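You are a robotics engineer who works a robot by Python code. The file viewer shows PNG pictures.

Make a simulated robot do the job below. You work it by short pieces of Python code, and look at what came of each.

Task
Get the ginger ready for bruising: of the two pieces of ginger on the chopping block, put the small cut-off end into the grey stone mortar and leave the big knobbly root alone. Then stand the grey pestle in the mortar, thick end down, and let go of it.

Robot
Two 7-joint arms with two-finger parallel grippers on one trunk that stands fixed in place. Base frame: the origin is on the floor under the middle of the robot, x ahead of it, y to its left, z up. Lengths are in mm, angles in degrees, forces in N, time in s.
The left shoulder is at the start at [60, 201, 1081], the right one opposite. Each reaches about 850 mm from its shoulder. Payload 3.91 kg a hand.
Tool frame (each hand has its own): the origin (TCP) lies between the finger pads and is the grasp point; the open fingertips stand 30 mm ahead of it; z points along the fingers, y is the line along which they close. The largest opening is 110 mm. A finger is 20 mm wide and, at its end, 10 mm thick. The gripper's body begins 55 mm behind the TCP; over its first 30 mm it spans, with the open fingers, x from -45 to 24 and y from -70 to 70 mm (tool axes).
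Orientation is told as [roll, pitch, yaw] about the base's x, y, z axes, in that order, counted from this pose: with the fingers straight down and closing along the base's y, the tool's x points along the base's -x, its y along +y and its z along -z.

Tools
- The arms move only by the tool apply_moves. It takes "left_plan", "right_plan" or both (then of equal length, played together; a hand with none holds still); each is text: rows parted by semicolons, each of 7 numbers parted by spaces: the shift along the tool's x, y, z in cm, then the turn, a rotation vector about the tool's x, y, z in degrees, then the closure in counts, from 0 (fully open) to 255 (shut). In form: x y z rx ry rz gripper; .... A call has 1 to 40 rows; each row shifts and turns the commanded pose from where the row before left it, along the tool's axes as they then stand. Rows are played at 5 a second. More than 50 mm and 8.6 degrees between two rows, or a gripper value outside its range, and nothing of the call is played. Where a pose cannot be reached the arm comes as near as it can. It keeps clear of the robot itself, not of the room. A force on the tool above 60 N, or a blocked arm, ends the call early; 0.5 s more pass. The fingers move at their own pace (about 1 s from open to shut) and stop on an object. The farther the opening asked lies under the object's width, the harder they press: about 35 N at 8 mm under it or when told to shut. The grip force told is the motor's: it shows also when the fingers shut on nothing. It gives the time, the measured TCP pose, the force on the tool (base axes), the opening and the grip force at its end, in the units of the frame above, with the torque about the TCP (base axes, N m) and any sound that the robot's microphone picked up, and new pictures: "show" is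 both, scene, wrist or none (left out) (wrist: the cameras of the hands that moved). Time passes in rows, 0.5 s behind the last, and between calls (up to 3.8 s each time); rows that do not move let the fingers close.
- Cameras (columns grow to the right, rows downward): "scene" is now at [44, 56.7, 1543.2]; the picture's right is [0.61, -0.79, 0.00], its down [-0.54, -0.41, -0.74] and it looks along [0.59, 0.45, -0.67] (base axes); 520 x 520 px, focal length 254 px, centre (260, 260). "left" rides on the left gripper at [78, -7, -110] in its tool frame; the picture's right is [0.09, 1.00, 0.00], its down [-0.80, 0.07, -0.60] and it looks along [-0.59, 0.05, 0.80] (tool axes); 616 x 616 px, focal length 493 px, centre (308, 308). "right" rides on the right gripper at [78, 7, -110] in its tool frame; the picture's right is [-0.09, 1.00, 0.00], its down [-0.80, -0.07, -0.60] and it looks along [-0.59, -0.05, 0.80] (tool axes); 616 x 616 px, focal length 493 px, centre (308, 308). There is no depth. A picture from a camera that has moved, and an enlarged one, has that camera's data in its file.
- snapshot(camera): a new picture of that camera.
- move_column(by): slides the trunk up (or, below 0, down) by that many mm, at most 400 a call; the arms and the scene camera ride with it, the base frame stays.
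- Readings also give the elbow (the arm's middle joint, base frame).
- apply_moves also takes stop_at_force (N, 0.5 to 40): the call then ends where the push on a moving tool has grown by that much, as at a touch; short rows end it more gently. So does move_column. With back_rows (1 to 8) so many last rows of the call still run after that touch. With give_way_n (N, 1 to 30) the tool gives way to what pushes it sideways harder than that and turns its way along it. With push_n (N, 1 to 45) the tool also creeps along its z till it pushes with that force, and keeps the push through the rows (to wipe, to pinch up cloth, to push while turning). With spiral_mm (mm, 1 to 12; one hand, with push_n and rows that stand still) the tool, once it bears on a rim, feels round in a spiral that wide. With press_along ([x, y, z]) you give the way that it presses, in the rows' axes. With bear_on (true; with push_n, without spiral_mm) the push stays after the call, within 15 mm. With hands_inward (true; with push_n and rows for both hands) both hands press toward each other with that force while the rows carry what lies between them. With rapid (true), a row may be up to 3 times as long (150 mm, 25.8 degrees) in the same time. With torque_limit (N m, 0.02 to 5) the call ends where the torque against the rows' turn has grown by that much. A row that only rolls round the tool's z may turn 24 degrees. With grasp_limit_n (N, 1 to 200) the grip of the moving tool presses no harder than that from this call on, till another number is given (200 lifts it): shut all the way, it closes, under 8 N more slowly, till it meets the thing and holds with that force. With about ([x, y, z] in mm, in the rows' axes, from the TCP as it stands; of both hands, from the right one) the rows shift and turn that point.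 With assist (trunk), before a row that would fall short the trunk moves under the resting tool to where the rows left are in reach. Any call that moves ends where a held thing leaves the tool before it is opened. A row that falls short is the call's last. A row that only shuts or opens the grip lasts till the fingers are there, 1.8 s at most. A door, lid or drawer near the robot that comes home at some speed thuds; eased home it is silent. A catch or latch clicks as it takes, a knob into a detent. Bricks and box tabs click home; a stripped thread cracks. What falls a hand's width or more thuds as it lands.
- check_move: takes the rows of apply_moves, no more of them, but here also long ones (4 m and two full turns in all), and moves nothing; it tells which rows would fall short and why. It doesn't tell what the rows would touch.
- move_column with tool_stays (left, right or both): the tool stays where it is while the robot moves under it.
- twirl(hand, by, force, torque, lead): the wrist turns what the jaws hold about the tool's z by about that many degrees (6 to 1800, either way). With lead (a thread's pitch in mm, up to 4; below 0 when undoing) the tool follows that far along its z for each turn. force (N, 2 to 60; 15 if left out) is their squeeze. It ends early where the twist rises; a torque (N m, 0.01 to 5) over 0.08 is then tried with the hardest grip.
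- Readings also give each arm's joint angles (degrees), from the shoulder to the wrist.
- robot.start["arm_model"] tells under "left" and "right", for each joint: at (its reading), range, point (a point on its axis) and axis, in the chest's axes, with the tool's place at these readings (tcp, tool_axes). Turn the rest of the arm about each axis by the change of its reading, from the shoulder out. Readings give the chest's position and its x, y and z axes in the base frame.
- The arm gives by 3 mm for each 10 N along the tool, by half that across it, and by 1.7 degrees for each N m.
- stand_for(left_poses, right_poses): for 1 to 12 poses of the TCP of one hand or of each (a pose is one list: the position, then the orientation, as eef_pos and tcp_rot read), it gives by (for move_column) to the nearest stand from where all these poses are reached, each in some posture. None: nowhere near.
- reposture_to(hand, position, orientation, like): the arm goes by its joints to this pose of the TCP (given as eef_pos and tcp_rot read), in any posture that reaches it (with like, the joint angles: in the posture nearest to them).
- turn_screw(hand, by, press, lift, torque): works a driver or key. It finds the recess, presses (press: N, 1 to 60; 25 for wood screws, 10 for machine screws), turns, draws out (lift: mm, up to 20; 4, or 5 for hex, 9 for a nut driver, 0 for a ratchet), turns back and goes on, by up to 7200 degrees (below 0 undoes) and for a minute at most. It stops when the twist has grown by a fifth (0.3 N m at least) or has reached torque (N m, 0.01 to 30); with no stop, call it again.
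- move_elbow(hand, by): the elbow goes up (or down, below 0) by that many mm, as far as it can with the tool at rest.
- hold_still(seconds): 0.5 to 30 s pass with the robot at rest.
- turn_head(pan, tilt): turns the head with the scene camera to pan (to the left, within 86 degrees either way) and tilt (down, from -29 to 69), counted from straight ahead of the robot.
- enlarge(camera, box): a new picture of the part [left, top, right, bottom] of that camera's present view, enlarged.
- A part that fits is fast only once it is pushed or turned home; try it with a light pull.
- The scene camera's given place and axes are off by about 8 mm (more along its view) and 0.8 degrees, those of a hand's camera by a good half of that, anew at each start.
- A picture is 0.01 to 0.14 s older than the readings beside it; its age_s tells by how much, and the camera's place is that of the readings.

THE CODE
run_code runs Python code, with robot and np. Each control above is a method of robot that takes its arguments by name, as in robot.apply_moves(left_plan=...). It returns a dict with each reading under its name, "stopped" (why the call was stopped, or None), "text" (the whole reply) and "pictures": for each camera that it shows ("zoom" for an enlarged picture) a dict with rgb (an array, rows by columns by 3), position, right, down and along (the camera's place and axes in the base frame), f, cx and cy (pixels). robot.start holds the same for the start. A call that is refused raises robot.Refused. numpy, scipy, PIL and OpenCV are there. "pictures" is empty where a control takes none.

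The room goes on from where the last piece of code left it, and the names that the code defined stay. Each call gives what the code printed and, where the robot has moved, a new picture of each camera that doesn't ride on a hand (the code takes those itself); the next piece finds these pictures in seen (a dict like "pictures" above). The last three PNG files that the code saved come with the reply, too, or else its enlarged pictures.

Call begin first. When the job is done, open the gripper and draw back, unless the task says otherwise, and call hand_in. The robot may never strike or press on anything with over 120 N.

Request:
begin()

```text
The code runs in /workdir/runs/start0.
t: 0.0
left_eef_pos: [283.7, 421.8, 1249.3]
left_tcp_rot: [-0.1, 0.2, 0.0]
left_ft_force: [0.4, -0.4, -0.7]
left_torque: [0.01, 0.0, -0.04]
left_finger_gap: 110.3
left_grasp_force: 0.0
left_joint angles: [23.6, -10.4, 3.3, 82.8, -18.4, 99.8, -24.7]
left_elbow: [1.1, 292.3, 1401.2]
right_eef_pos: [376.6, 32.8, 1249.9]
right_tcp_rot: [0.0, 0.2, 0.1]
right_ft_force: [0.3, -0.2, -0.3]
right_torque: [0.0, 0.02, 0.0]
right_finger_gap: 110.1
right_grasp_force: 0.1
right_joint angles: [-52.3, 27.9, -7.4, 67.3, -10.6, 99.3, 44.9]
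right_elbow: [157.2, -186.4, 1404.2]
trunk travel left (down, up): [-525.0, 65.0]
chest position: [1.3, 1.7, 1081.1]
chest axes: [[1.0, 0.0004, -0.001], [-0.0004, 1.0, -0.0009], [0.001, 0.0009, 1.0]]
head pan, tilt: [37.4, 42.3]
at 0 s; pictures: scene
```

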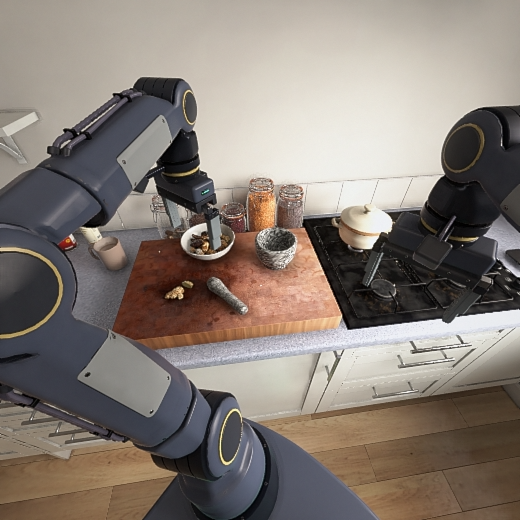

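```python
from PIL import Image
import json
print({k:v for k,v in robot.start.items() if k not in('pictures','text')})
def save(p,name):
    Image.fromarray(np.asarray(p['rgb']).astype('uint8')).save(name)
def meta(p): return {k:v for k,v in p.items() if k!='rgb'}
r=robot.enlarge(camera='scene',box=[140,190,320,370]); z0=r['pictures']['zoom']; save(z0,'z0.png'); print(meta(z0), z0['rgb'].shape)
r=robot.snapshot(camera='left'); l0=r['pictures']['left']; save(l0,'l0.png'); print(meta(l0))
r=robot.snapshot(camera='right'); r0=r['pictures']['right']; save(r0,'r0.png'); print(meta(r0))
```

```text
{'stopped': None, 't': 0.0, 'left_eef_pos': [283.7, 421.8, 1249.3], 'left_tcp_rot': [-0.1, 0.2, 0.0], 'left_ft_force': [0.4, -0.4, -0.7], 'left_torque': [0.01, 0.0, -0.04], 'left_finger_gap': 110.3, 'left_grasp_force': 0.0, 'left_joint angles': [23.6, -10.4, 3.3, 82.8, -18.4, 99.8, -24.7], 'left_elbow': [1.1, 292.3, 1401.2], 'right_eef_pos': [376.6, 32.8, 1249.9], 'right_tcp_rot': [0.0, 0.2, 0.1], 'right_ft_force': [0.3, -0.2, -0.3], 'right_torque': [0.0, 0.02, 0.0], 'right_finger_gap': 110.1, 'right_grasp_force': 0.1, 'right_joint angles': [-52.3, 27.9, -7.4, 67.3, -10.6, 99.3, 44.9], 'right_elbow': [157.2, -186.4, 1404.2], 'trunk travel left (down, up)': [-525.0, 65.0], 'chest position': [1.3, 1.7, 1081.1], 'chest axes': [[1.0, 0.0004, -0.001], [-0.0004, 1.0, -0.0009], [0.001, 0.0009, 1.0]], 'head pan, tilt': [37.4, 42.3], 'arm_model': {'left': {'at': [23.57, -10.42, 3.29, 82.84, -18.44, 99.85, -24.7], 'range': [[-129.0, 129.0], [-84.0, 118.0], [-147.0, 147.0], [2.0, 152.0], [-164.0, 164.0], [-115.0, 115.0], [-172.0, 172.0]], 'point': [[59.0, 145.3, -150.8], [58.9, 200.4, 0.5], [42.0, 227.6, 96.7], [2.5, 291.1, 321.2], [91.9, 332.2, 338.4], [281.7, 419.6, 374.9], [281.8, 419.7, 304.9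]], 'axis': [[-0.001, 0.342, 0.9397], [-0.3996, 0.8613, -0.3139], [0.1668, -0.2684, -0.9488], [-0.3472, 0.8846, -0.3113], [-0.8949, -0.4118, -0.1722], [-0.4181, 0.9084, 0.0004], [-0.001, -0.0009, 1.0]], 'slides': [False, False, False, False, False, False, False], 'tcp': [281.9, 419.8, 169.9], 'tool_axes': [[-1.0, -0.0004, -0.001], [-0.0004, 1.0, 0.0009], [0.001, 0.0009, -1.0]]}, 'right': {'at': [-52.31, 27.9, -7.35, 67.3, -10.65, 99.31, 44.93], 'range': [[-129.0, 129.0], [-84.0, 118.0], [-147.0, 147.0], [2.0, 152.0], [-164.0, 164.0], [-115.0, 115.0], [-172.0, 172.0]], 'point': [[59.0, -147.1, -151.0], [58.9, -202.4, 0.1], [87.8, -198.0, 97.2], [155.3, -187.6, 323.7], [224.9, -117.9, 340.0], [373.0, 30.0, 374.7], [373.1, 30.1, 304.7]], 'axis': [[0.001, 0.3438, -0.9391], [-0.7916, 0.5741, 0.2094], [0.2851, 0.044, 0.9575], [-0.7159, 0.674, 0.1822], [0.698, 0.6973, 0.1633], [-0.7068, 0.7075, 0.0], [0.0011, 0.0011, -1.0]], 'slides': [False, False, False, False, False, False, False], 'tcp': [373.3, 30.2, 169.7], 'tool_axes': [[-1.0, -0.0008, -0.0011], [-0.0008, 1.0, 0.0011], [0.0011, 0.0011, -1.0]]}}}
{'position': array([  44. ,   56.7, 1543.2]), 'right': array([ 6.073e-01, -7.945e-01,  1.000e-04]), 'down': array([-0.5353, -0.4093, -0.7388]), 'along': array([ 0.587 ,  0.4486, -0.6739]), 'f': 734.1, 'cx': 346.7, 'cy': 202.2, 'age_s': 0.049} (520, 520, 3)
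{'position': array([ 207.3,  415.7, 1359.1]), 'right': array([-0.0889,  0.9961, -0.0011]), 'down': array([0.8017, 0.0723, 0.5934]), 'along': array([ 0.5912,  0.0519, -0.8049]), 'f': 493.1, 'cx': 308.0, 'cy': 308.0, 'age_s': 0.027}
{'position': array([ 299.5,   41.2, 1358.7]), 'right': array([ 0.087 ,  0.9962, -0.0021]), 'down': array([ 0.8007, -0.0687,  0.5951]), 'along': array([ 0.5927, -0.0535, -0.8037]), 'f': 493.1, 'cx': 308.0, 'cy': 308.0, 'age_s': 0.033}
at 0 s; pictures: z0.png, l0.png, r0.png
```

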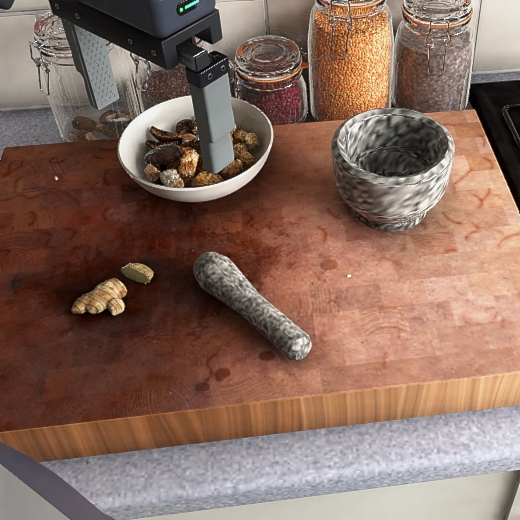

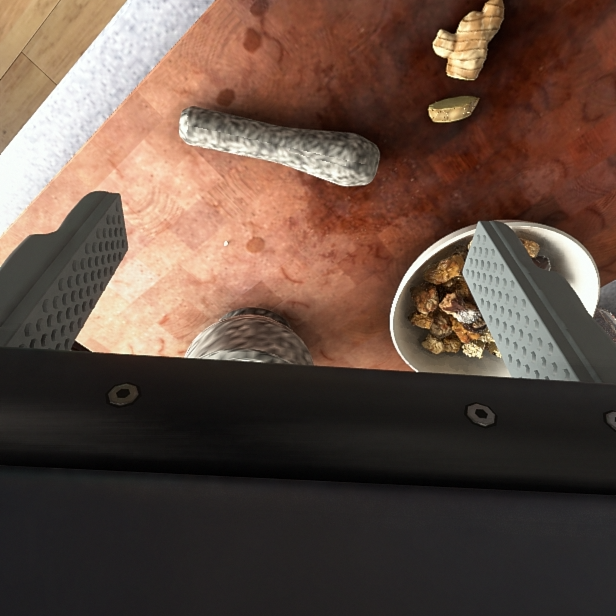

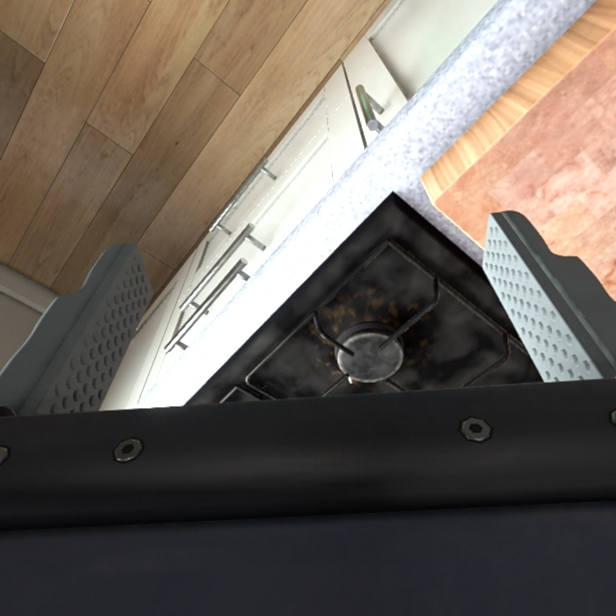

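```python
np.set_printoptions(precision=1,suppress=True)
def ray(p,u,v):
    d=np.array(p['along'])+np.array(p['right'])*(u-p['cx'])/p['f']+np.array(p['down'])*(v-p['cy'])/p['f']
    return np.array(p['position'],float),d/np.linalg.norm(d)
def tri(*obs):
    A=np.zeros((3,3));b=np.zeros(3);rs=[]
    for p,u,v in obs:
        o,d=ray(p,u,v);M=np.eye(3)-np.outer(d,d);A+=M;b+=M@o;rs.append((o,M))
    x=np.linalg.solve(A,b)
    return x,np.array([np.linalg.norm(M@(x-o)) for o,M in rs])
def onz(p,u,v,z):
    o,d=ray(p,u,v);return o+d*(z-o[2])/d[2]
def proj(p,X):
    d=np.array(X)-np.array(p['position']);a=d@np.array(p['along'])
    return np.array([p['cx']+p['f']*(d@np.array(p['right']))/a,p['cy']+p['f']*(d@np.array(p['down']))/a])
print('small',tri((z0,138,272),(l0,453,109)))
print('big',tri((z0,100,297),(l0,468,42)))
print('thick',tri((z0,213,271),(l0,355,160)))
print('thin',tri((z0,296,345),(l0,195,126)))
print('crumb',tri((z0,349,275),(l0,226,243)))
print('spot',tri((z0,329,264),(l0,255,244)))
print('spot',tri((z0,222,375),(l0,252,41)))
print('spot',tri((z0,267,355),(l0,226,97)))
```

```text
small (array([ 297.5,  518.6, 1006.1]), array([9.3, 9.3]))
big (array([ 253.2,  515.1, 1015.1]), array([7.1, 7.1]))
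thick (array([ 339.7,  457.3, 1008.5]), array([10.4, 10.4]))
thin (array([328.2, 340.7, 997.5]), array([9.4, 9.4]))
crumb (array([433.2, 360.3, 982.1]), array([10.9, 10.9]))
spot (array([431.9, 385.5, 982.8]), array([11.3, 11.3]))
spot (array([270.7, 379.1, 986.3]), array([8.5, 8.5]))
spot (array([309.5, 361.1, 986.1]), array([9.8, 9.8]))
at 0 s; pictures: none, as the robot has not moved
```

```python
from scipy.spatial.transform import Rotation as Ro, Slerp
R0=np.diag([-1.,1,-1])
def Rof(rpy): return Ro.from_euler('xyz',rpy,degrees=True).as_matrix()@R0
def rpyof(R): return Ro.from_matrix(R@R0.T).as_euler('xyz',degrees=True)
S=dict(robot.start); G={'left':0,'right':0}
def upd(r):
    for k,v in r.items():
        if k not in('pictures','text'): S[k]=v
    return r
def pose(h): return np.array(S[h+'_eef_pos'],float),Rof(S[h+'_tcp_rot'])
def rows_to(h,targets,g=None,step=30,ang=6,start=None):
    p,R=start if start else pose(h); rows=[]
    g=G[h] if g is None else g
    for P,Rt in targets:
        P=np.array(P,float); Rt=R if Rt is None else Rt
        rv=Ro.from_matrix(R.T@Rt).as_rotvec()
        n=max(1,int(np.ceil(max(np.linalg.norm(P-p)/step,np.degrees(np.linalg.norm(rv))/ang))))
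        dp=(P-p)/n; dR=Ro.from_rotvec(rv/n).as_matrix()
        for i in range(n):
            rows.append(list(R.T@dp/10)+list(np.degrees(rv/n))+[g]); R=R@dR
        p=P
    return rows
def fmt(rows): return '; '.join(' '.join('%.4f'%x for x in r[:6])+' %d'%r[6] for r in rows)
def rep(h,r=None):
    print(h,'pos',S[h+'_eef_pos'],'rot',S[h+'_tcp_rot'],'F',S[h+'_ft_force'],'T',S[h+'_torque'],'gap',S[h+'_finger_gap'],'grip',S[h+'_grasp_force'],'elbow',S[h+'_elbow'],'J',S[h+'_joint angles'],'stopped',S.get('stopped'))
def go(h,P,R=None,g=None,step=30,ang=6,**kw):
    rows=rows_to(h,[(P,R)],g,step,ang)
    if g is not None: G[h]=g
    r=upd(robot.apply_moves(**{h+'_plan':fmt(rows)},**kw)); rep(h)
    ex=[l for l in r['text'].split('\n') if not any(l.startswith(s) for s in('left_','right_','t:','trunk','chest','head'))]
    if ex: print(ex)
    return r
def chk(h,targets,start=None):
    r=robot.check_move(**{h+'_plan':fmt(rows_to(h,targets,step=50,ang=8.5,start=start))}); print(r['text']); return r
def snap(c,name=None):
    p=robot.snapshot(camera=c)['pictures'][c]
    if name: save(p,name)
    return p
def zoom(c,box,name=None):
    p=robot.enlarge(camera=c,box=[int(b) for b in box])['pictures']['zoom']
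    if name: save(p,name)
    return p
print('mortar',onz(z0,393,143,1070),onz(z0,393,210,985))
go('left',[430,400,1260],Rof([0,0,0]))
l1=snap('left','l1.png')
```

```text
mortar [ 558.9  389.1 1070. ] [551.3 379.4 985. ]
left pos [430.5, 399.3, 1260.8] rot [0.2, -0.2, 0.1] F [0.1, -0.3, 0.1] T [0.04, 0.0, -0.04] gap 110.3 grip 0.1 elbow [136.0, 332.7, 1382.7] J [15.2, 13.3, 10.4, 58.0, -23.4, 105.5, -12.1] stopped None
["left joints allow a turn about the tool's z of: [160.0, -190.0]"]
at 2 s; pictures: scene, l1.png
```

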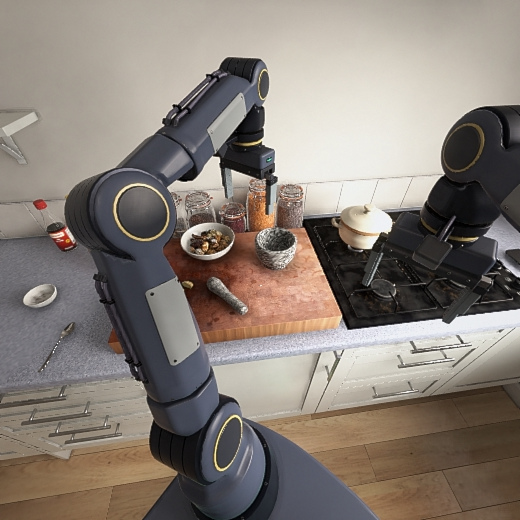

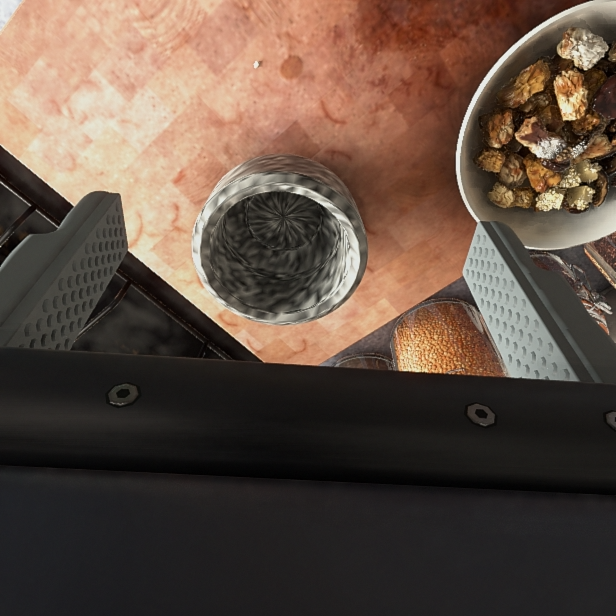

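```python
print('crumb',tri((l1,257,64),(l0,226,243)))
print('spot',tri((l1,291,67),(l0,255,244)))
l1z=zoom('left',[170,130,390,350],'l1z.png')
go('left',[500,400,1240],Rof([0,0,0]))
l2=snap('left','l2.png')
```

```text
crumb (array([429.3, 360.6, 967.2]), array([0.4, 0.4]))
spot (array([429.8, 386.1, 964. ]), array([0.6, 0.6]))
left pos [499.5, 400.8, 1242.4] rot [0.2, -0.2, 0.1] F [0.3, 0.5, 0.1] T [0.0, -0.02, 0.03] gap 110.3 grip 0.1 elbow [206.6, 337.8, 1354.2] J [12.5, 26.3, 9.8, 43.5, -25.7, 107.3, -12.2] stopped None
["left joints allow a turn about the tool's z of: [170.0, -190.0]"]
at 3 s; pictures: scene, l1z.png, l2.png
```

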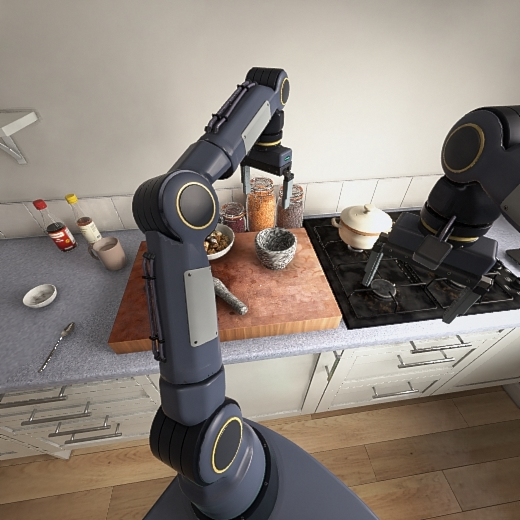

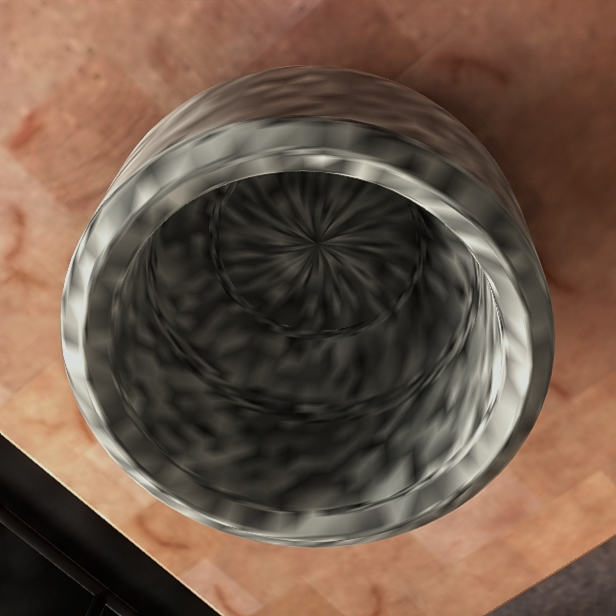

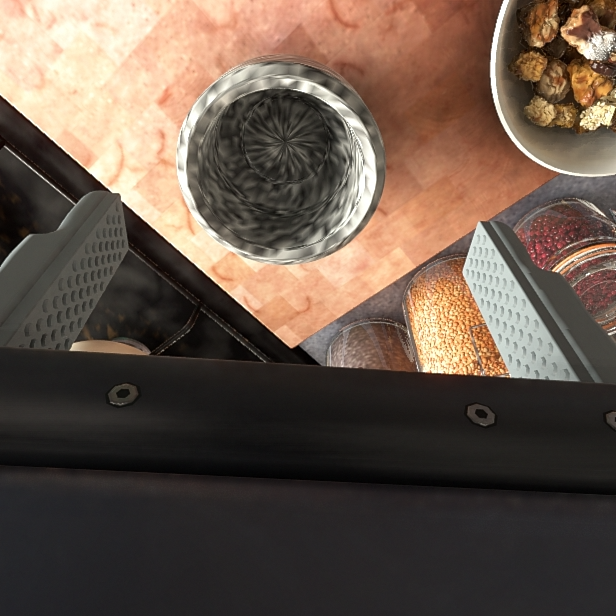

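```python
from scipy.optimize import least_squares
l2z=zoom('left',[160,40,400,280],'l2z.png')
print('floor',tri((l1z,318,243),(l2,285,142)))
def fitcirc(obs,x0):
    def res(x):
        o=[]
        for p,pts in obs:
            for u,v in pts:
                q=onz(p,u,v,x[2]); o.append(np.hypot(q[0]-x[0],q[1]-x[1])-x[3])
        return o
    s=least_squares(res,x0); return s.x,np.abs(s.fun).max()
o1=[(61,330),(100,440),(200,519),(310,546),(430,516),(520,430),(554,340),(310,117),(200,137),(450,160)]
o2=[(177,165),(197,221),(280,264),(350,240),(385,175),(283,62),(220,82),(350,95)]
print(fitcirc([(l1z,o1),(l2,o2)],[550,380,1050,60]))
i1=[(310,171),(200,202),(113,320),(160,455),(310,514),(440,470),(502,350),(440,220)]
i2=[(283,88),(198,165),(280,246),(362,170)]
print(fitcirc([(l1z,i1),(l2,i2)],[550,380,1050,50]))
go('left',[300,470,1200],Rof([0,0,0]))
l3=snap('left','l3.png')
```

```text
floor (array([544.6, 387.9, 981.7]), array([0.4, 0.4]))
(array([ 546.3,  387.4, 1045. ,   66.1]), np.float64(1.9949528408696722))
(array([ 540.1,  387.5, 1057.9,   50.8]), np.float64(1.1468126064280924))
left pos [302.3, 470.2, 1197.2] rot [-0.3, 0.2, 0.0] F [0.1, -0.3, -0.1] T [0.02, 0.01, 0.02] gap 110.3 grip 0.1 elbow [38.2, 304.3, 1401.1] J [30.1, -4.6, -0.2, 84.0, -17.1, 90.5, -32.0] stopped None
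["left joints allow a turn about the tool's z of: [140.0, -200.0]"]
at 5 s; pictures: scene, l2z.png, l3.png
```

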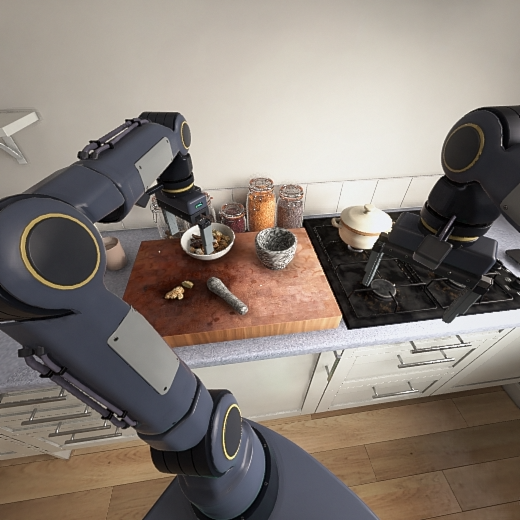

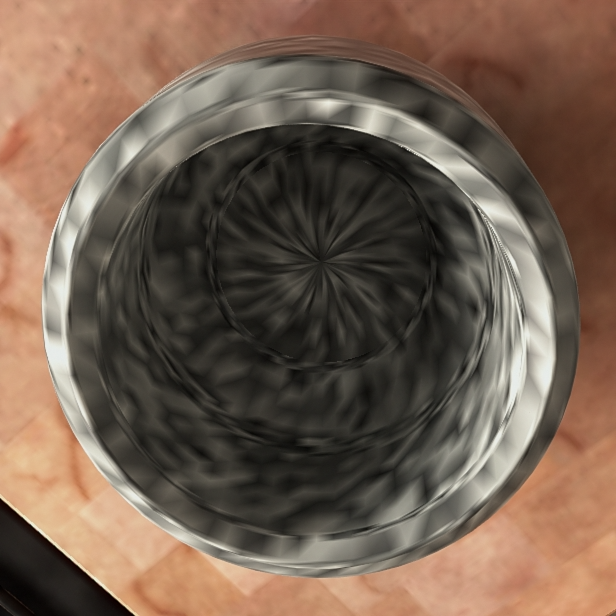

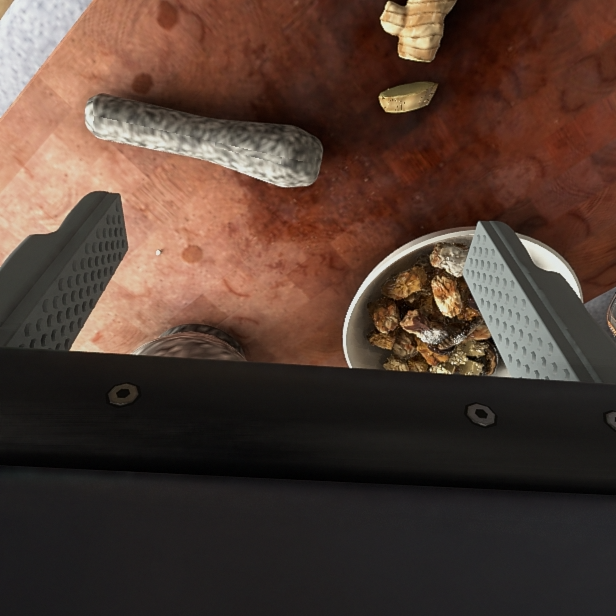

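```python
print('crumb',tri((l1,257,64),(l0,226,243),(l3,158,252)))
l3z=zoom('left',[350,0,480,130],'l3z.png')
l3p=zoom('left',[70,20,340,290],'l3p.png')
go('left',[250,520,1120],Rof([0,0,0]))
l4=snap('left','l4.png')
```

```text
crumb (array([429. , 360.9, 969.1]), array([0.5, 0.7, 0.7]))
left pos [250.5, 518.7, 1120.5] rot [-0.3, 0.3, 0.0] F [-1.1, 0.9, 0.5] T [0.06, 0.03, -0.04] gap 110.3 grip 0.0 elbow [38.5, 301.8, 1404.6] J [36.8, -4.7, -10.7, 94.0, -14.7, 76.3, -45.8] stopped None
["left joints allow a turn about the tool's z of: [120.0, -220.0]"]
at 7 s; pictures: scene, l3z.png, l3p.png, l4.png
```

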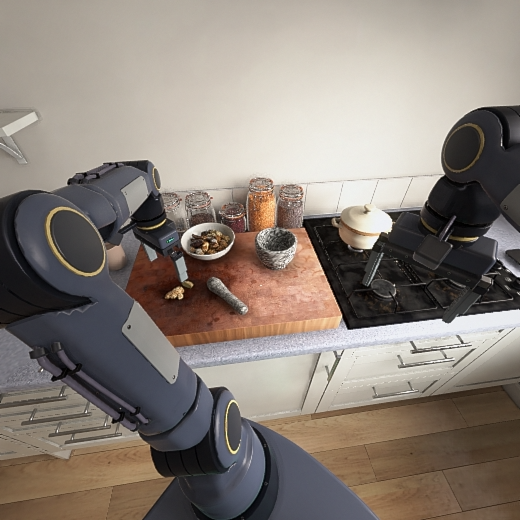

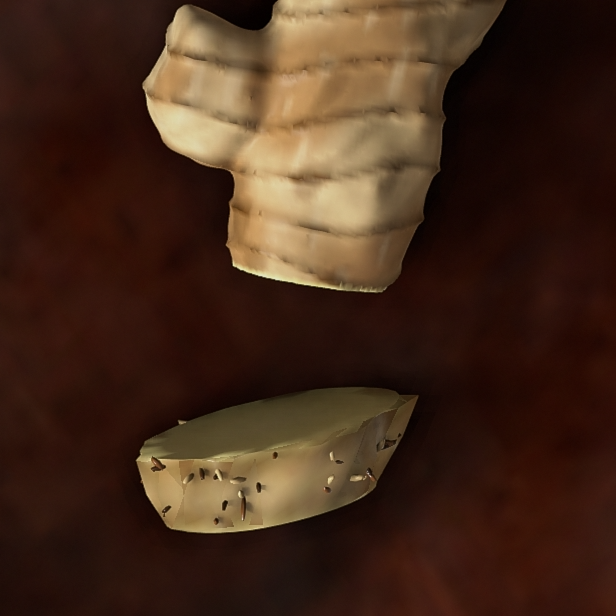

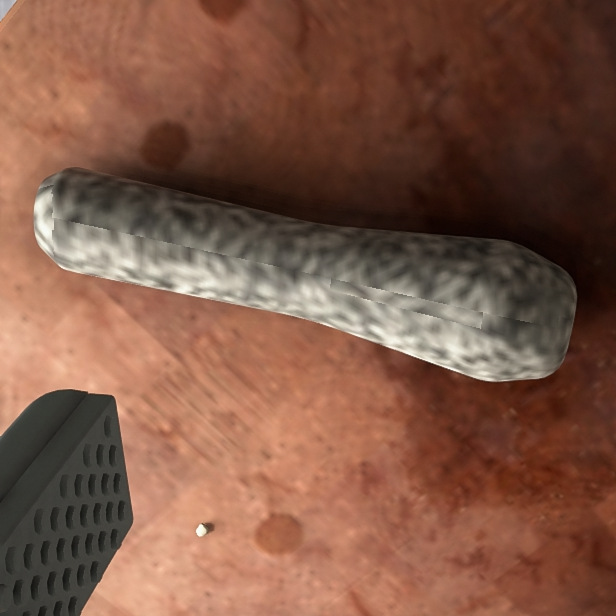

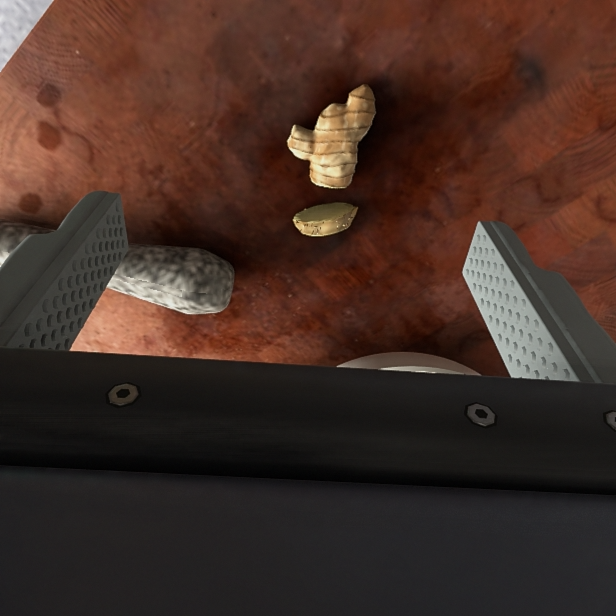

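```python
l4z=zoom('left',[270,160,380,270],'l4z.png')
z1=zoom('scene',[155,260,215,320],'z1.png')
```

```text
at 7 s; pictures: l4z.png, z1.png
```

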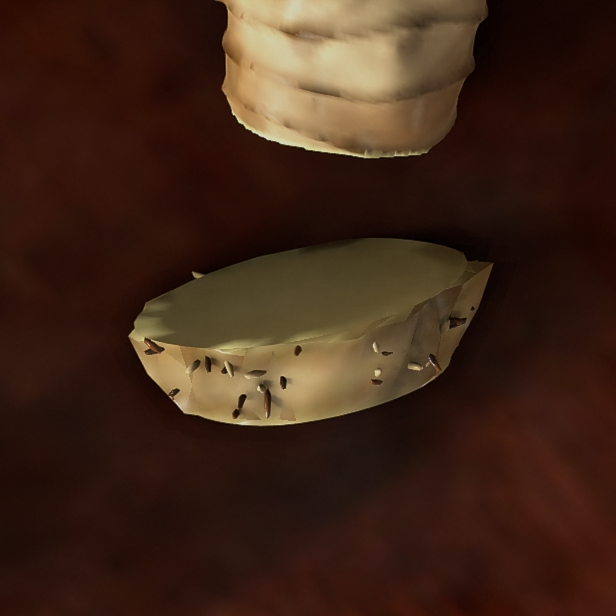

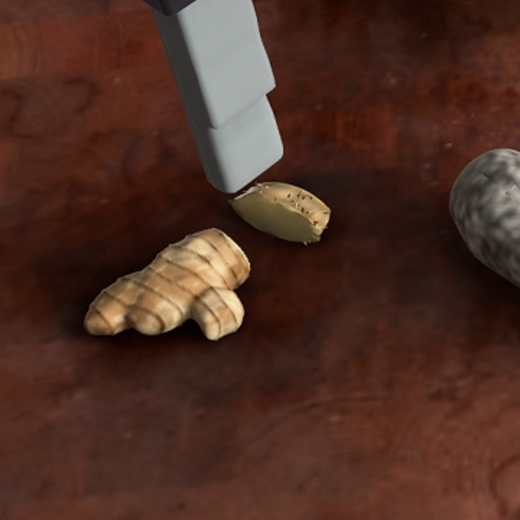

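```python
for n,a,b in [('right tip',(418,396),(493,263)),('left tip',(137,461),(129,336)),('seed',(275,455),(298,350)),('seed2',(259,487),(283,383)),('seed3',(242,508),(268,404)),('botleft',(170,529),(184,413)),('far r',(377,487),(441,372)),('spike',(181,422),(197,275)),('rootL',(233,265),(235,118)),('rootR',(385,290),(428,152))]:
    print(n,tri((l3z,*a),(l4z,*b)))
print('spot',tri((l4,30,204),(l3,143,83),(l0,226,97)))
print('spot',tri((l4,49,135),(l3,168,14),(l0,252,41)))
for z in(985,):
  for u,v in [(35,212),(575,330),(75,168),(62,268),(510,241),(490,380),(320,224),(310,320)]:
    print((u,v),onz(l3p,u,v,z))
```

```text
right tip (array([289.2, 550.1, 970.3]), array([0.2, 0.2]))
left tip (array([300.4, 513.9, 970.9]), array([0.3, 0.3]))
seed (array([296.3, 530.8, 979.2]), array([0.2, 0.2]))
seed2 (array([300.7, 529.7, 977.9]), array([0.2, 0.2]))
seed3 (array([304. , 528.5, 976.2]), array([0.1, 0.1]))
botleft (array([309. , 520.2, 970.2]), array([0.2, 0.2]))
far r (array([300.2, 546.3, 973.8]), array([0.4, 0.4]))
spike (array([296.8, 520.5, 962.5]), array([0.2, 0.2]))
rootL (array([275.6, 522.3, 971.6]), array([0., 0.]))
rootR (array([276.1, 541.5, 975.1]), array([0.3, 0.3]))
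spot (array([305.3, 362.3, 967.6]), array([0.1, 0.7, 0.8]))
spot (array([266. , 380.5, 964.2]), array([0.5, 0.5, 0. ]))
(35, 212) [322.8 329.5 985. ]
(575, 330) [342.8 481.5 985. ]
(75, 168) [310.2 342.4 985. ]
(62, 268) [337.7 334.4 985. ]
(510, 241) [319.1 460.8 985. ]
(490, 380) [360.3 457.6 985. ]
(320, 224) [319.1 407.9 985. ]
(310, 320) [346.6 404.2 985. ]
at 7 s; pictures: none, as the robot has not moved
```

```python
p,R=pose('left')
for t in[(10,-55,30),(-10,-55,30),(10,55,30),(-10,55,30)]:
    print(t,proj(l4,p+R@np.array(t)))
fa=zoom('left',[70,170,170,270],'fa.png'); fb=zoom('left',[430,195,530,295],'fb.png')
Rg=Rof([0,0,17.5])
go('left',[298.5,532,1060],Rg,g=115)
l5=snap('left','l5.png')
```

```text
(10, -55, 30) [131.8 203.2]
(-10, -55, 30) [139.3 259.5]
(10, 55, 30) [483.6 231.6]
(-10, 55, 30) [466.1 283.9]
left pos [295.9, 532.0, 1061.4] rot [0.0, -0.3, 17.5] F [0.6, 0.0, 0.1] T [-0.01, 0.03, 0.03] gap 60.4 grip 0.0 elbow [85.3, 334.4, 1389.6] J [36.4, 5.3, -10.7, 93.8, -13.7, 66.4, -25.6] stopped None
["left joints allow a turn about the tool's z of: [150.0, -200.0]"]
at 8 s; pictures: scene, fa.png, fb.png, l5.png
```

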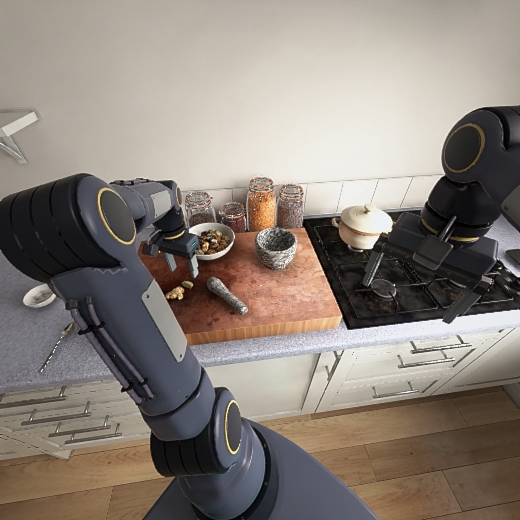

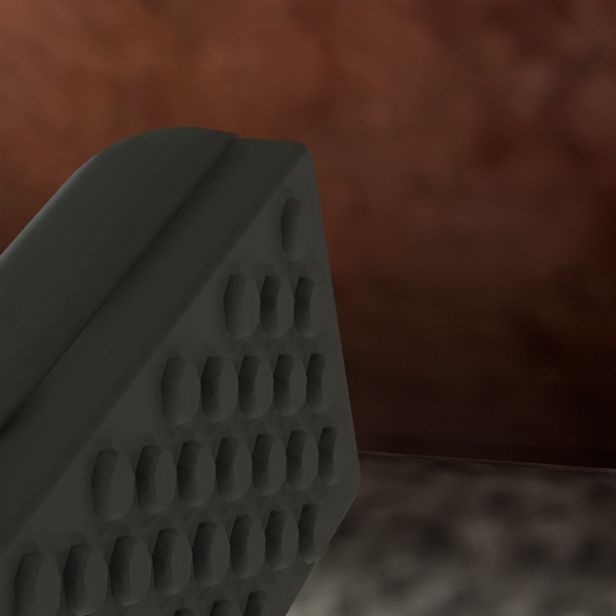

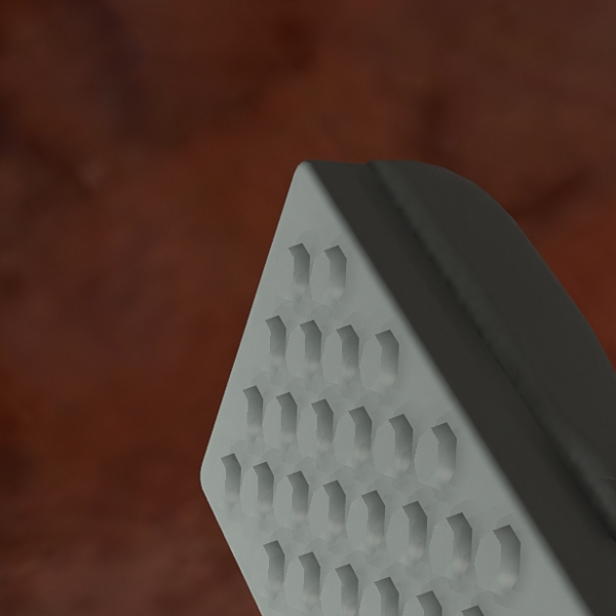

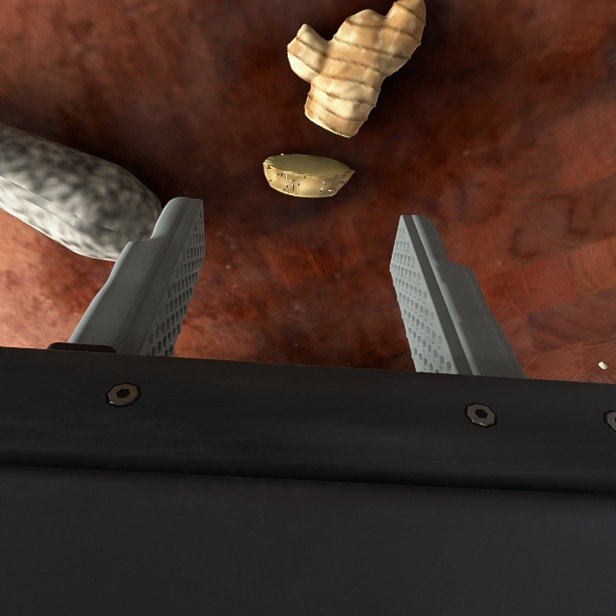

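```python
l5z=zoom('left',[250,110,370,230],'l5z.png')
fc=zoom('left',[150,180,250,280],'fc.png'); fd=zoom('left',[360,195,460,295],'fd.png')
P5=pose('left'); P4=(p,R)
```

```text
at 8 s; pictures: l5z.png, fc.png, fd.png
```

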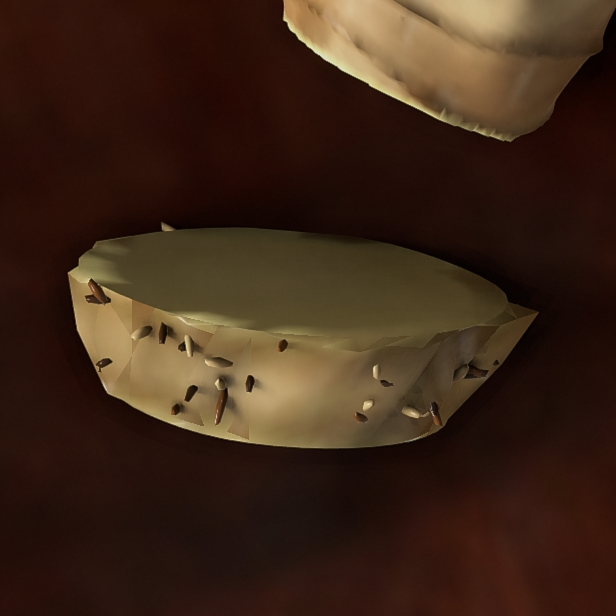

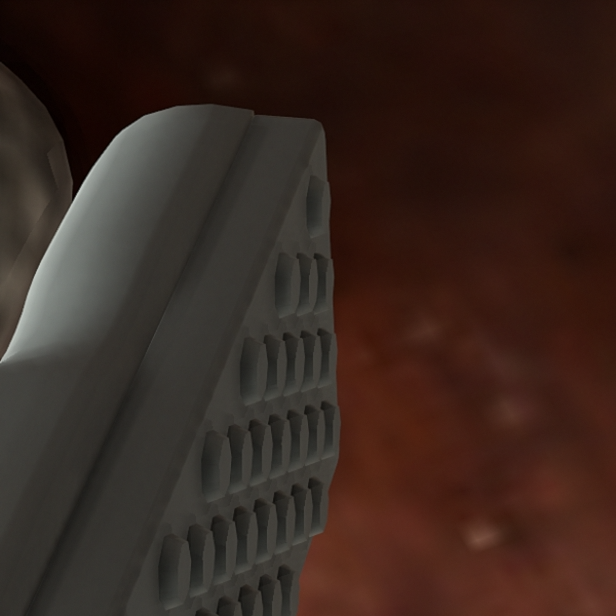

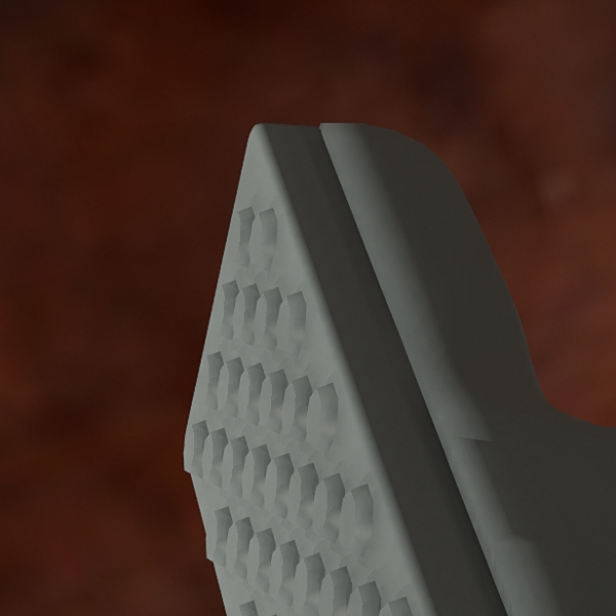

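```python
def corr(p,x):
    M=np.array([p['right'],p['down'],p['along']],float).T
    U,_,Vt=np.linalg.svd(M); M=U@Vt
    M2=M@Ro.from_rotvec(np.radians(x[3:6])).as_matrix()
    q=dict(p); q['position']=np.array(p['position'])+M@x[:3]; q['right'],q['down'],q['along']=M2.T
    return q
tracks={
'rt':[(l3z,418,396),(l4z,493,263),(l5z,539,313)],
'lt':[(l3z,137,461),(l4z,129,336),(l5z,68,273)],
's1':[(l3z,275,455),(l4z,298,350),(l5z,283,345)],
's2':[(l3z,259,487),(l4z,283,383),(l5z,250,383)],
's3':[(l3z,242,508),(l4z,268,404),(l5z,221,406)],
'spike':[(l3z,181,422),(l4z,197,275),(l5z,166,227)],
'crumb':[(l1,257,64),(l0,226,243),(l3p,202,530)],
'spotA':[(l1,291,67),(l0,255,244),(l3p,279,534)],
'spotB':[(l4,30,204),(l3p,166,144),(l0,226,97)],
'spotC':[(l4,49,135),(l3,168,14),(l0,252,41)],
'floor':[(l1z,318,243),(l2z,321,261)],
}
fing=[(fa,P4,(10,-55.15,30),(311,141)),(fa,P4,(-10,-55.15,30),(361,495)),(fb,P4,(10,55.15,30),(301,159)),(fb,P4,(-10,55.15,30),(198,480)),
(fc,P5,(10,-30.2,30),(324,118)),(fc,P5,(-10,-30.2,30),(338,465)),(fd,P5,(10,30.2,30),(254,121)),(fd,P5,(-10,30.2,30),(182,465))]
def res(x,v=False):
    o=list(x[:3]/3)+list(x[3:6]/0.4)+[x[6]/0.7,x[7]/1]
    for k,t in tracks.items():
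        X,e=tri(*[(corr(p,x),u,w) for p,u,w in t])
        if v: print(k,X,e)
        for p,u,w in t:
            q=corr(p,x); d=np.linalg.norm(X-q['position'])
            o+=list((proj(q,X)-[u,w])/q['f']*d/0.6)
    for p,(P,R),t,uv in fing:
        q=corr(p,x); t=np.array(t,float); t[1]+=np.sign(t[1])*x[6]; t[2]+=x[7]
        e=(proj(q,P+R@t)-uv)/q['f']*155
        if v: print('f',e)
        o+=list(e/0.5)
    return o
s=least_squares(res,np.zeros(8),diff_step=None); XL=s.x; print(np.round(XL,2).tolist()); _=res(XL,True)
```

```text
[3.94, 3.06, 1.53, 0.29, -0.35, 0.14, 0.21, 0.19]
rt [290.9 552.7 970.4] [0.3 0.3 0.3]
lt [302.  516.4 970.9] [0.4 0.2 0.3]
s1 [298.  533.3 979.1] [0.3 0.2 0.3]
s2 [302.5 532.3 977.7] [0.3 0.2 0.3]
s3 [305.8 531.  976. ] [0.2 0.2 0.3]
spike [298.3 522.9 962.5] [0.3 0.2 0.3]
crumb [430.  362.8 968.8] [0.3 0.8 1. ]
spotA [430.6 388.4 966.1] [0.7 1.  1.4]
spotB [306.3 364.5 967.7] [0.2 0.7 0.9]
spotC [267.  383.  964.4] [0.4 0.6 0.1]
floor [545.6 389.8 981.6] [0.7 0.7]
f [-0.4  0.7]
f [-0.2  0.6]
f [-0.7  0.7]
f [-0.7  1.1]
f [ 0.3 -0.7]
f [ 0.5 -0.3]
f [ 0.8 -0.9]
f [ 0.8 -0.9]
at 8 s; pictures: none, as the robot has not moved
```

```python
def C(p): return corr(p,XL)
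go('left',[299.5,535.3,1030],Rg,step=15)
go('left',[299.5,535.3,1006],Rg,step=8,stop_at_force=4)
l6=snap('left','l6.png')
```

```text
left pos [299.3, 533.8, 1028.8] rot [0.0, -0.4, 17.4] F [-0.7, -0.3, 0.1] T [-0.01, -0.03, 0.03] gap 60.4 grip 0.1 elbow [100.0, 345.1, 1385.4] J [37.5, 8.3, -11.5, 96.0, -13.0, 60.9, -26.4] stopped None
["left joints allow a turn about the tool's z of: [150.0, -200.0]"]
left pos [298.3, 536.9, 1004.9] rot [-0.1, 0.4, 17.4] F [0.9, 0.8, -0.2] T [-0.02, -0.04, -0.01] gap 60.4 grip 0.0 elbow [111.8, 352.9, 1378.7] J [38.3, 10.8, -11.9, 97.0, -12.6, 57.8, -27.0] stopped None
["left joints allow a turn about the tool's z of: [150.0, -260.0]"]
at 10 s; pictures: scene, l6.png
```

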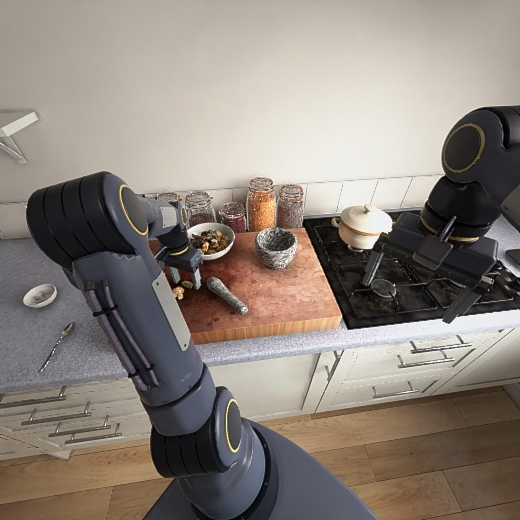

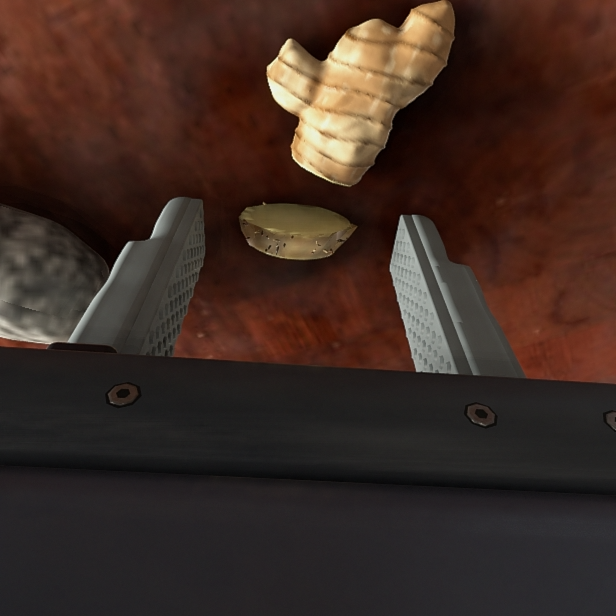

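```python
p,R=pose('left')
r=go('left',[299,535.8,990],Rg,step=2,stop_at_force=3)
l7=snap('left','l7.png')
```

```text
left pos [298.6, 537.7, 998.8] rot [-0.1, 0.3, 17.4] F [-0.2, 0.8, 0.8] T [0.04, -0.03, -0.05] gap 60.4 grip 0.5 elbow [111.9, 354.9, 1379.4] J [38.4, 11.5, -12.0, 97.4, -12.5, 56.6, -27.0] stopped stopped in row 7 (left hand): the force on the tool changed by as much as was asked; the commanded pose now lies on the row's line, as far along as the tool got
["left joints allow a turn about the tool's z of: [150.0, -260.0]", "stopped in row 7 (left hand): the force on the tool changed by as much as was asked; the commanded pose now lies on the row's line, as far along as the tool got"]
at 12 s; pictures: scene, l7.png
```

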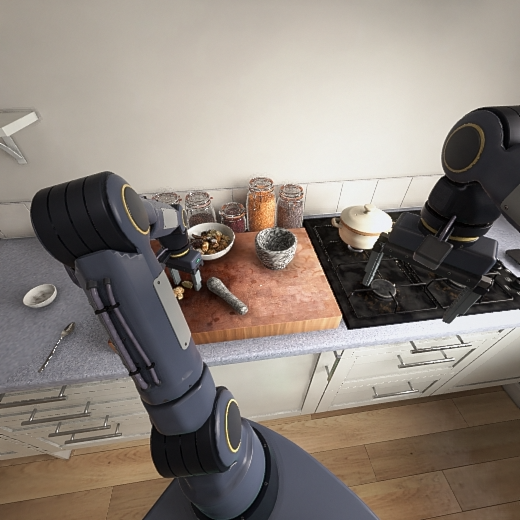

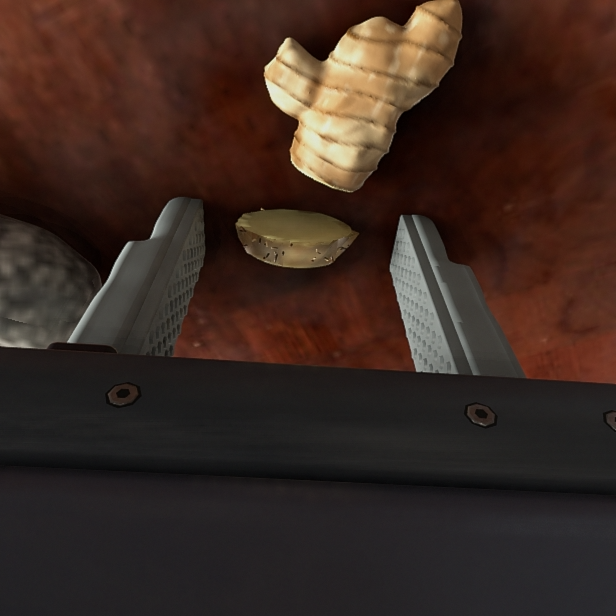

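```python
l7z=zoom('left',[220,160,380,320],'l7z.png')
r=upd(robot.hold_still(seconds=1)); rep('left')
for n,a,b in [('rt',(539,313),(359,233)),('lt',(68,273),(235,224)),('spike',(166,227),(261,208.5))]:
    X,e=tri((C(l5z),*a),(C(l7),*b)); p,R=pose('left'); print(n,X,e,R.T@(X-p))
```

```text
left pos [299.1, 536.4, 999.5] rot [-0.1, 0.4, 17.4] F [0.3, 0.3, 1.3] T [0.01, 0.03, -0.01] gap 60.4 grip 0.0 elbow [111.9, 354.9, 1379.4] J [38.3, 11.4, -12.0, 97.5, -12.6, 56.6, -26.8] stopped None
rt [286.8 550.  982.4] [0.1 0.1] [ 7.6 16.7 17.1]
lt [297.3 515.9 982.6] [0.3 0.3] [  7.7 -19.   17. ]
spike [294.2 522.1 973.9] [0.1 0.1] [  8.8 -12.2  25.7]
at 13 s; pictures: scene, l7z.png
```

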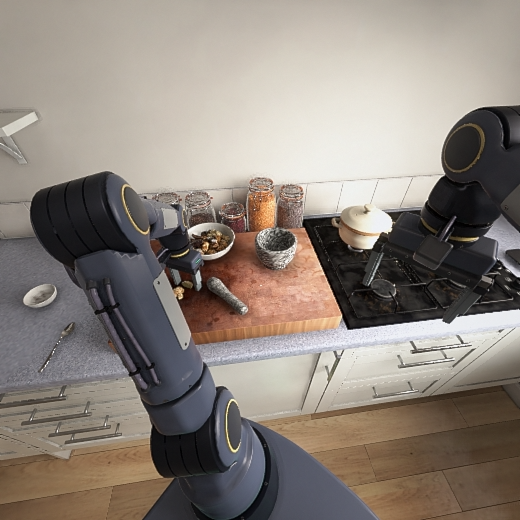

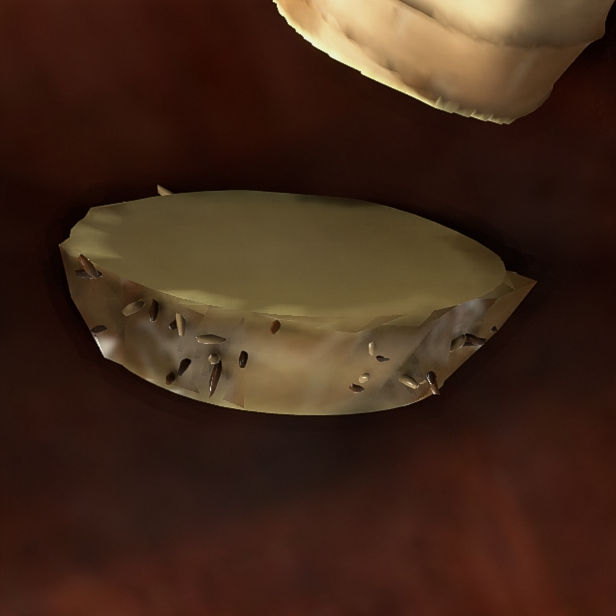

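```python
def rel(h,rows,**kw):
    r=upd(robot.apply_moves(**{h+'_plan':fmt(rows)},**kw)); G[h]=rows[-1][6]; rep(h)
    ex=[l for l in r['text'].split('\n') if not any(l.startswith(s) for s in('left_','right_','t:','trunk','chest','head','left joints','right joints'))]
    if ex: print(ex)
    return r
rel('left',[[0,0,-0.15,0,0,0,115],[0.15,-0.05,0,0,0,0,115],[0,0,0,0,0,0,115]])
rel('left',[[0,0,0,0,0,0,255]]*3,grasp_limit_n=7)
l8=snap('left','l8.png')
```

```text
left pos [298.7, 536.3, 999.8] rot [-0.1, 0.4, 17.4] F [-0.5, 0.6, -0.1] T [-0.01, -0.02, 0.02] gap 60.4 grip 0.1 elbow [110.9, 352.9, 1381.4] J [38.4, 11.3, -12.0, 97.6, -12.6, 56.6, -26.9] stopped None
left pos [298.1, 534.9, 1000.2] rot [0.2, 0.3, 17.4] F [-0.4, 0.2, 0.6] T [-0.05, 0.0, 0.02] gap 33.8 grip 8.0 elbow [110.7, 353.5, 1376.4] J [38.1, 11.2, -12.1, 97.8, -13.1, 56.6, -26.3] stopped None
at 16 s; pictures: scene, l8.png
```

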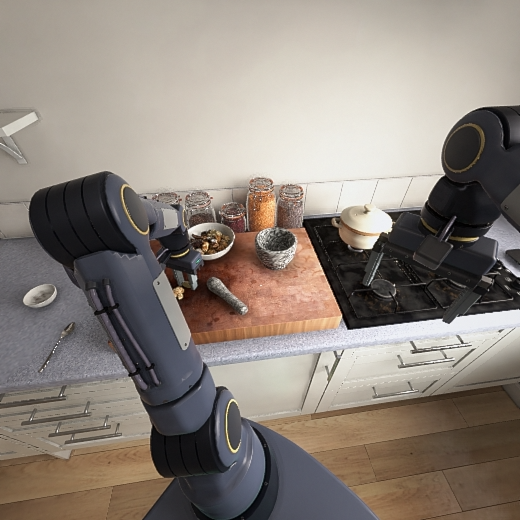

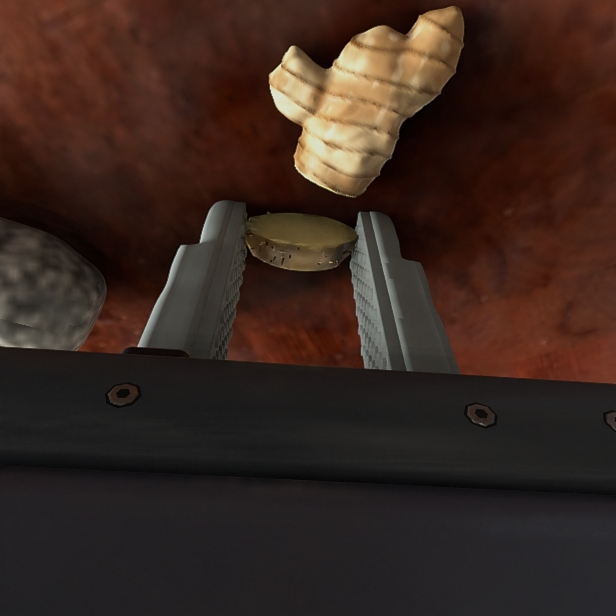

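```python
p,R=pose('left')
go('left',p+[2,0,30],R,step=8)
l9=snap('left','l9.png')
go('left',[305,530,1130],R,step=20)
l10=snap('left','l10.png')
```

```text
left pos [301.2, 536.5, 1029.8] rot [0.2, 0.3, 17.4] F [1.0, -0.6, 0.9] T [0.02, -0.01, 0.03] gap 33.8 grip 7.3 elbow [101.7, 345.4, 1385.1] J [36.8, 8.8, -11.6, 95.1, -13.5, 62.0, -25.8] stopped None
["left joints allow a turn about the tool's z of: [150.0, -200.0]"]
left pos [305.5, 529.7, 1132.0] rot [0.2, 0.3, 17.4] F [0.2, 1.0, -0.2] T [-0.01, -0.04, 0.02] gap 33.8 grip 8.1 elbow [75.1, 322.8, 1394.6] J [32.8, 2.9, -9.6, 84.3, -14.8, 79.6, -23.8] stopped None
["left joints allow a turn about the tool's z of: [150.0, -190.0]"]
at 20 s; pictures: scene, l9.png, l10.png
```

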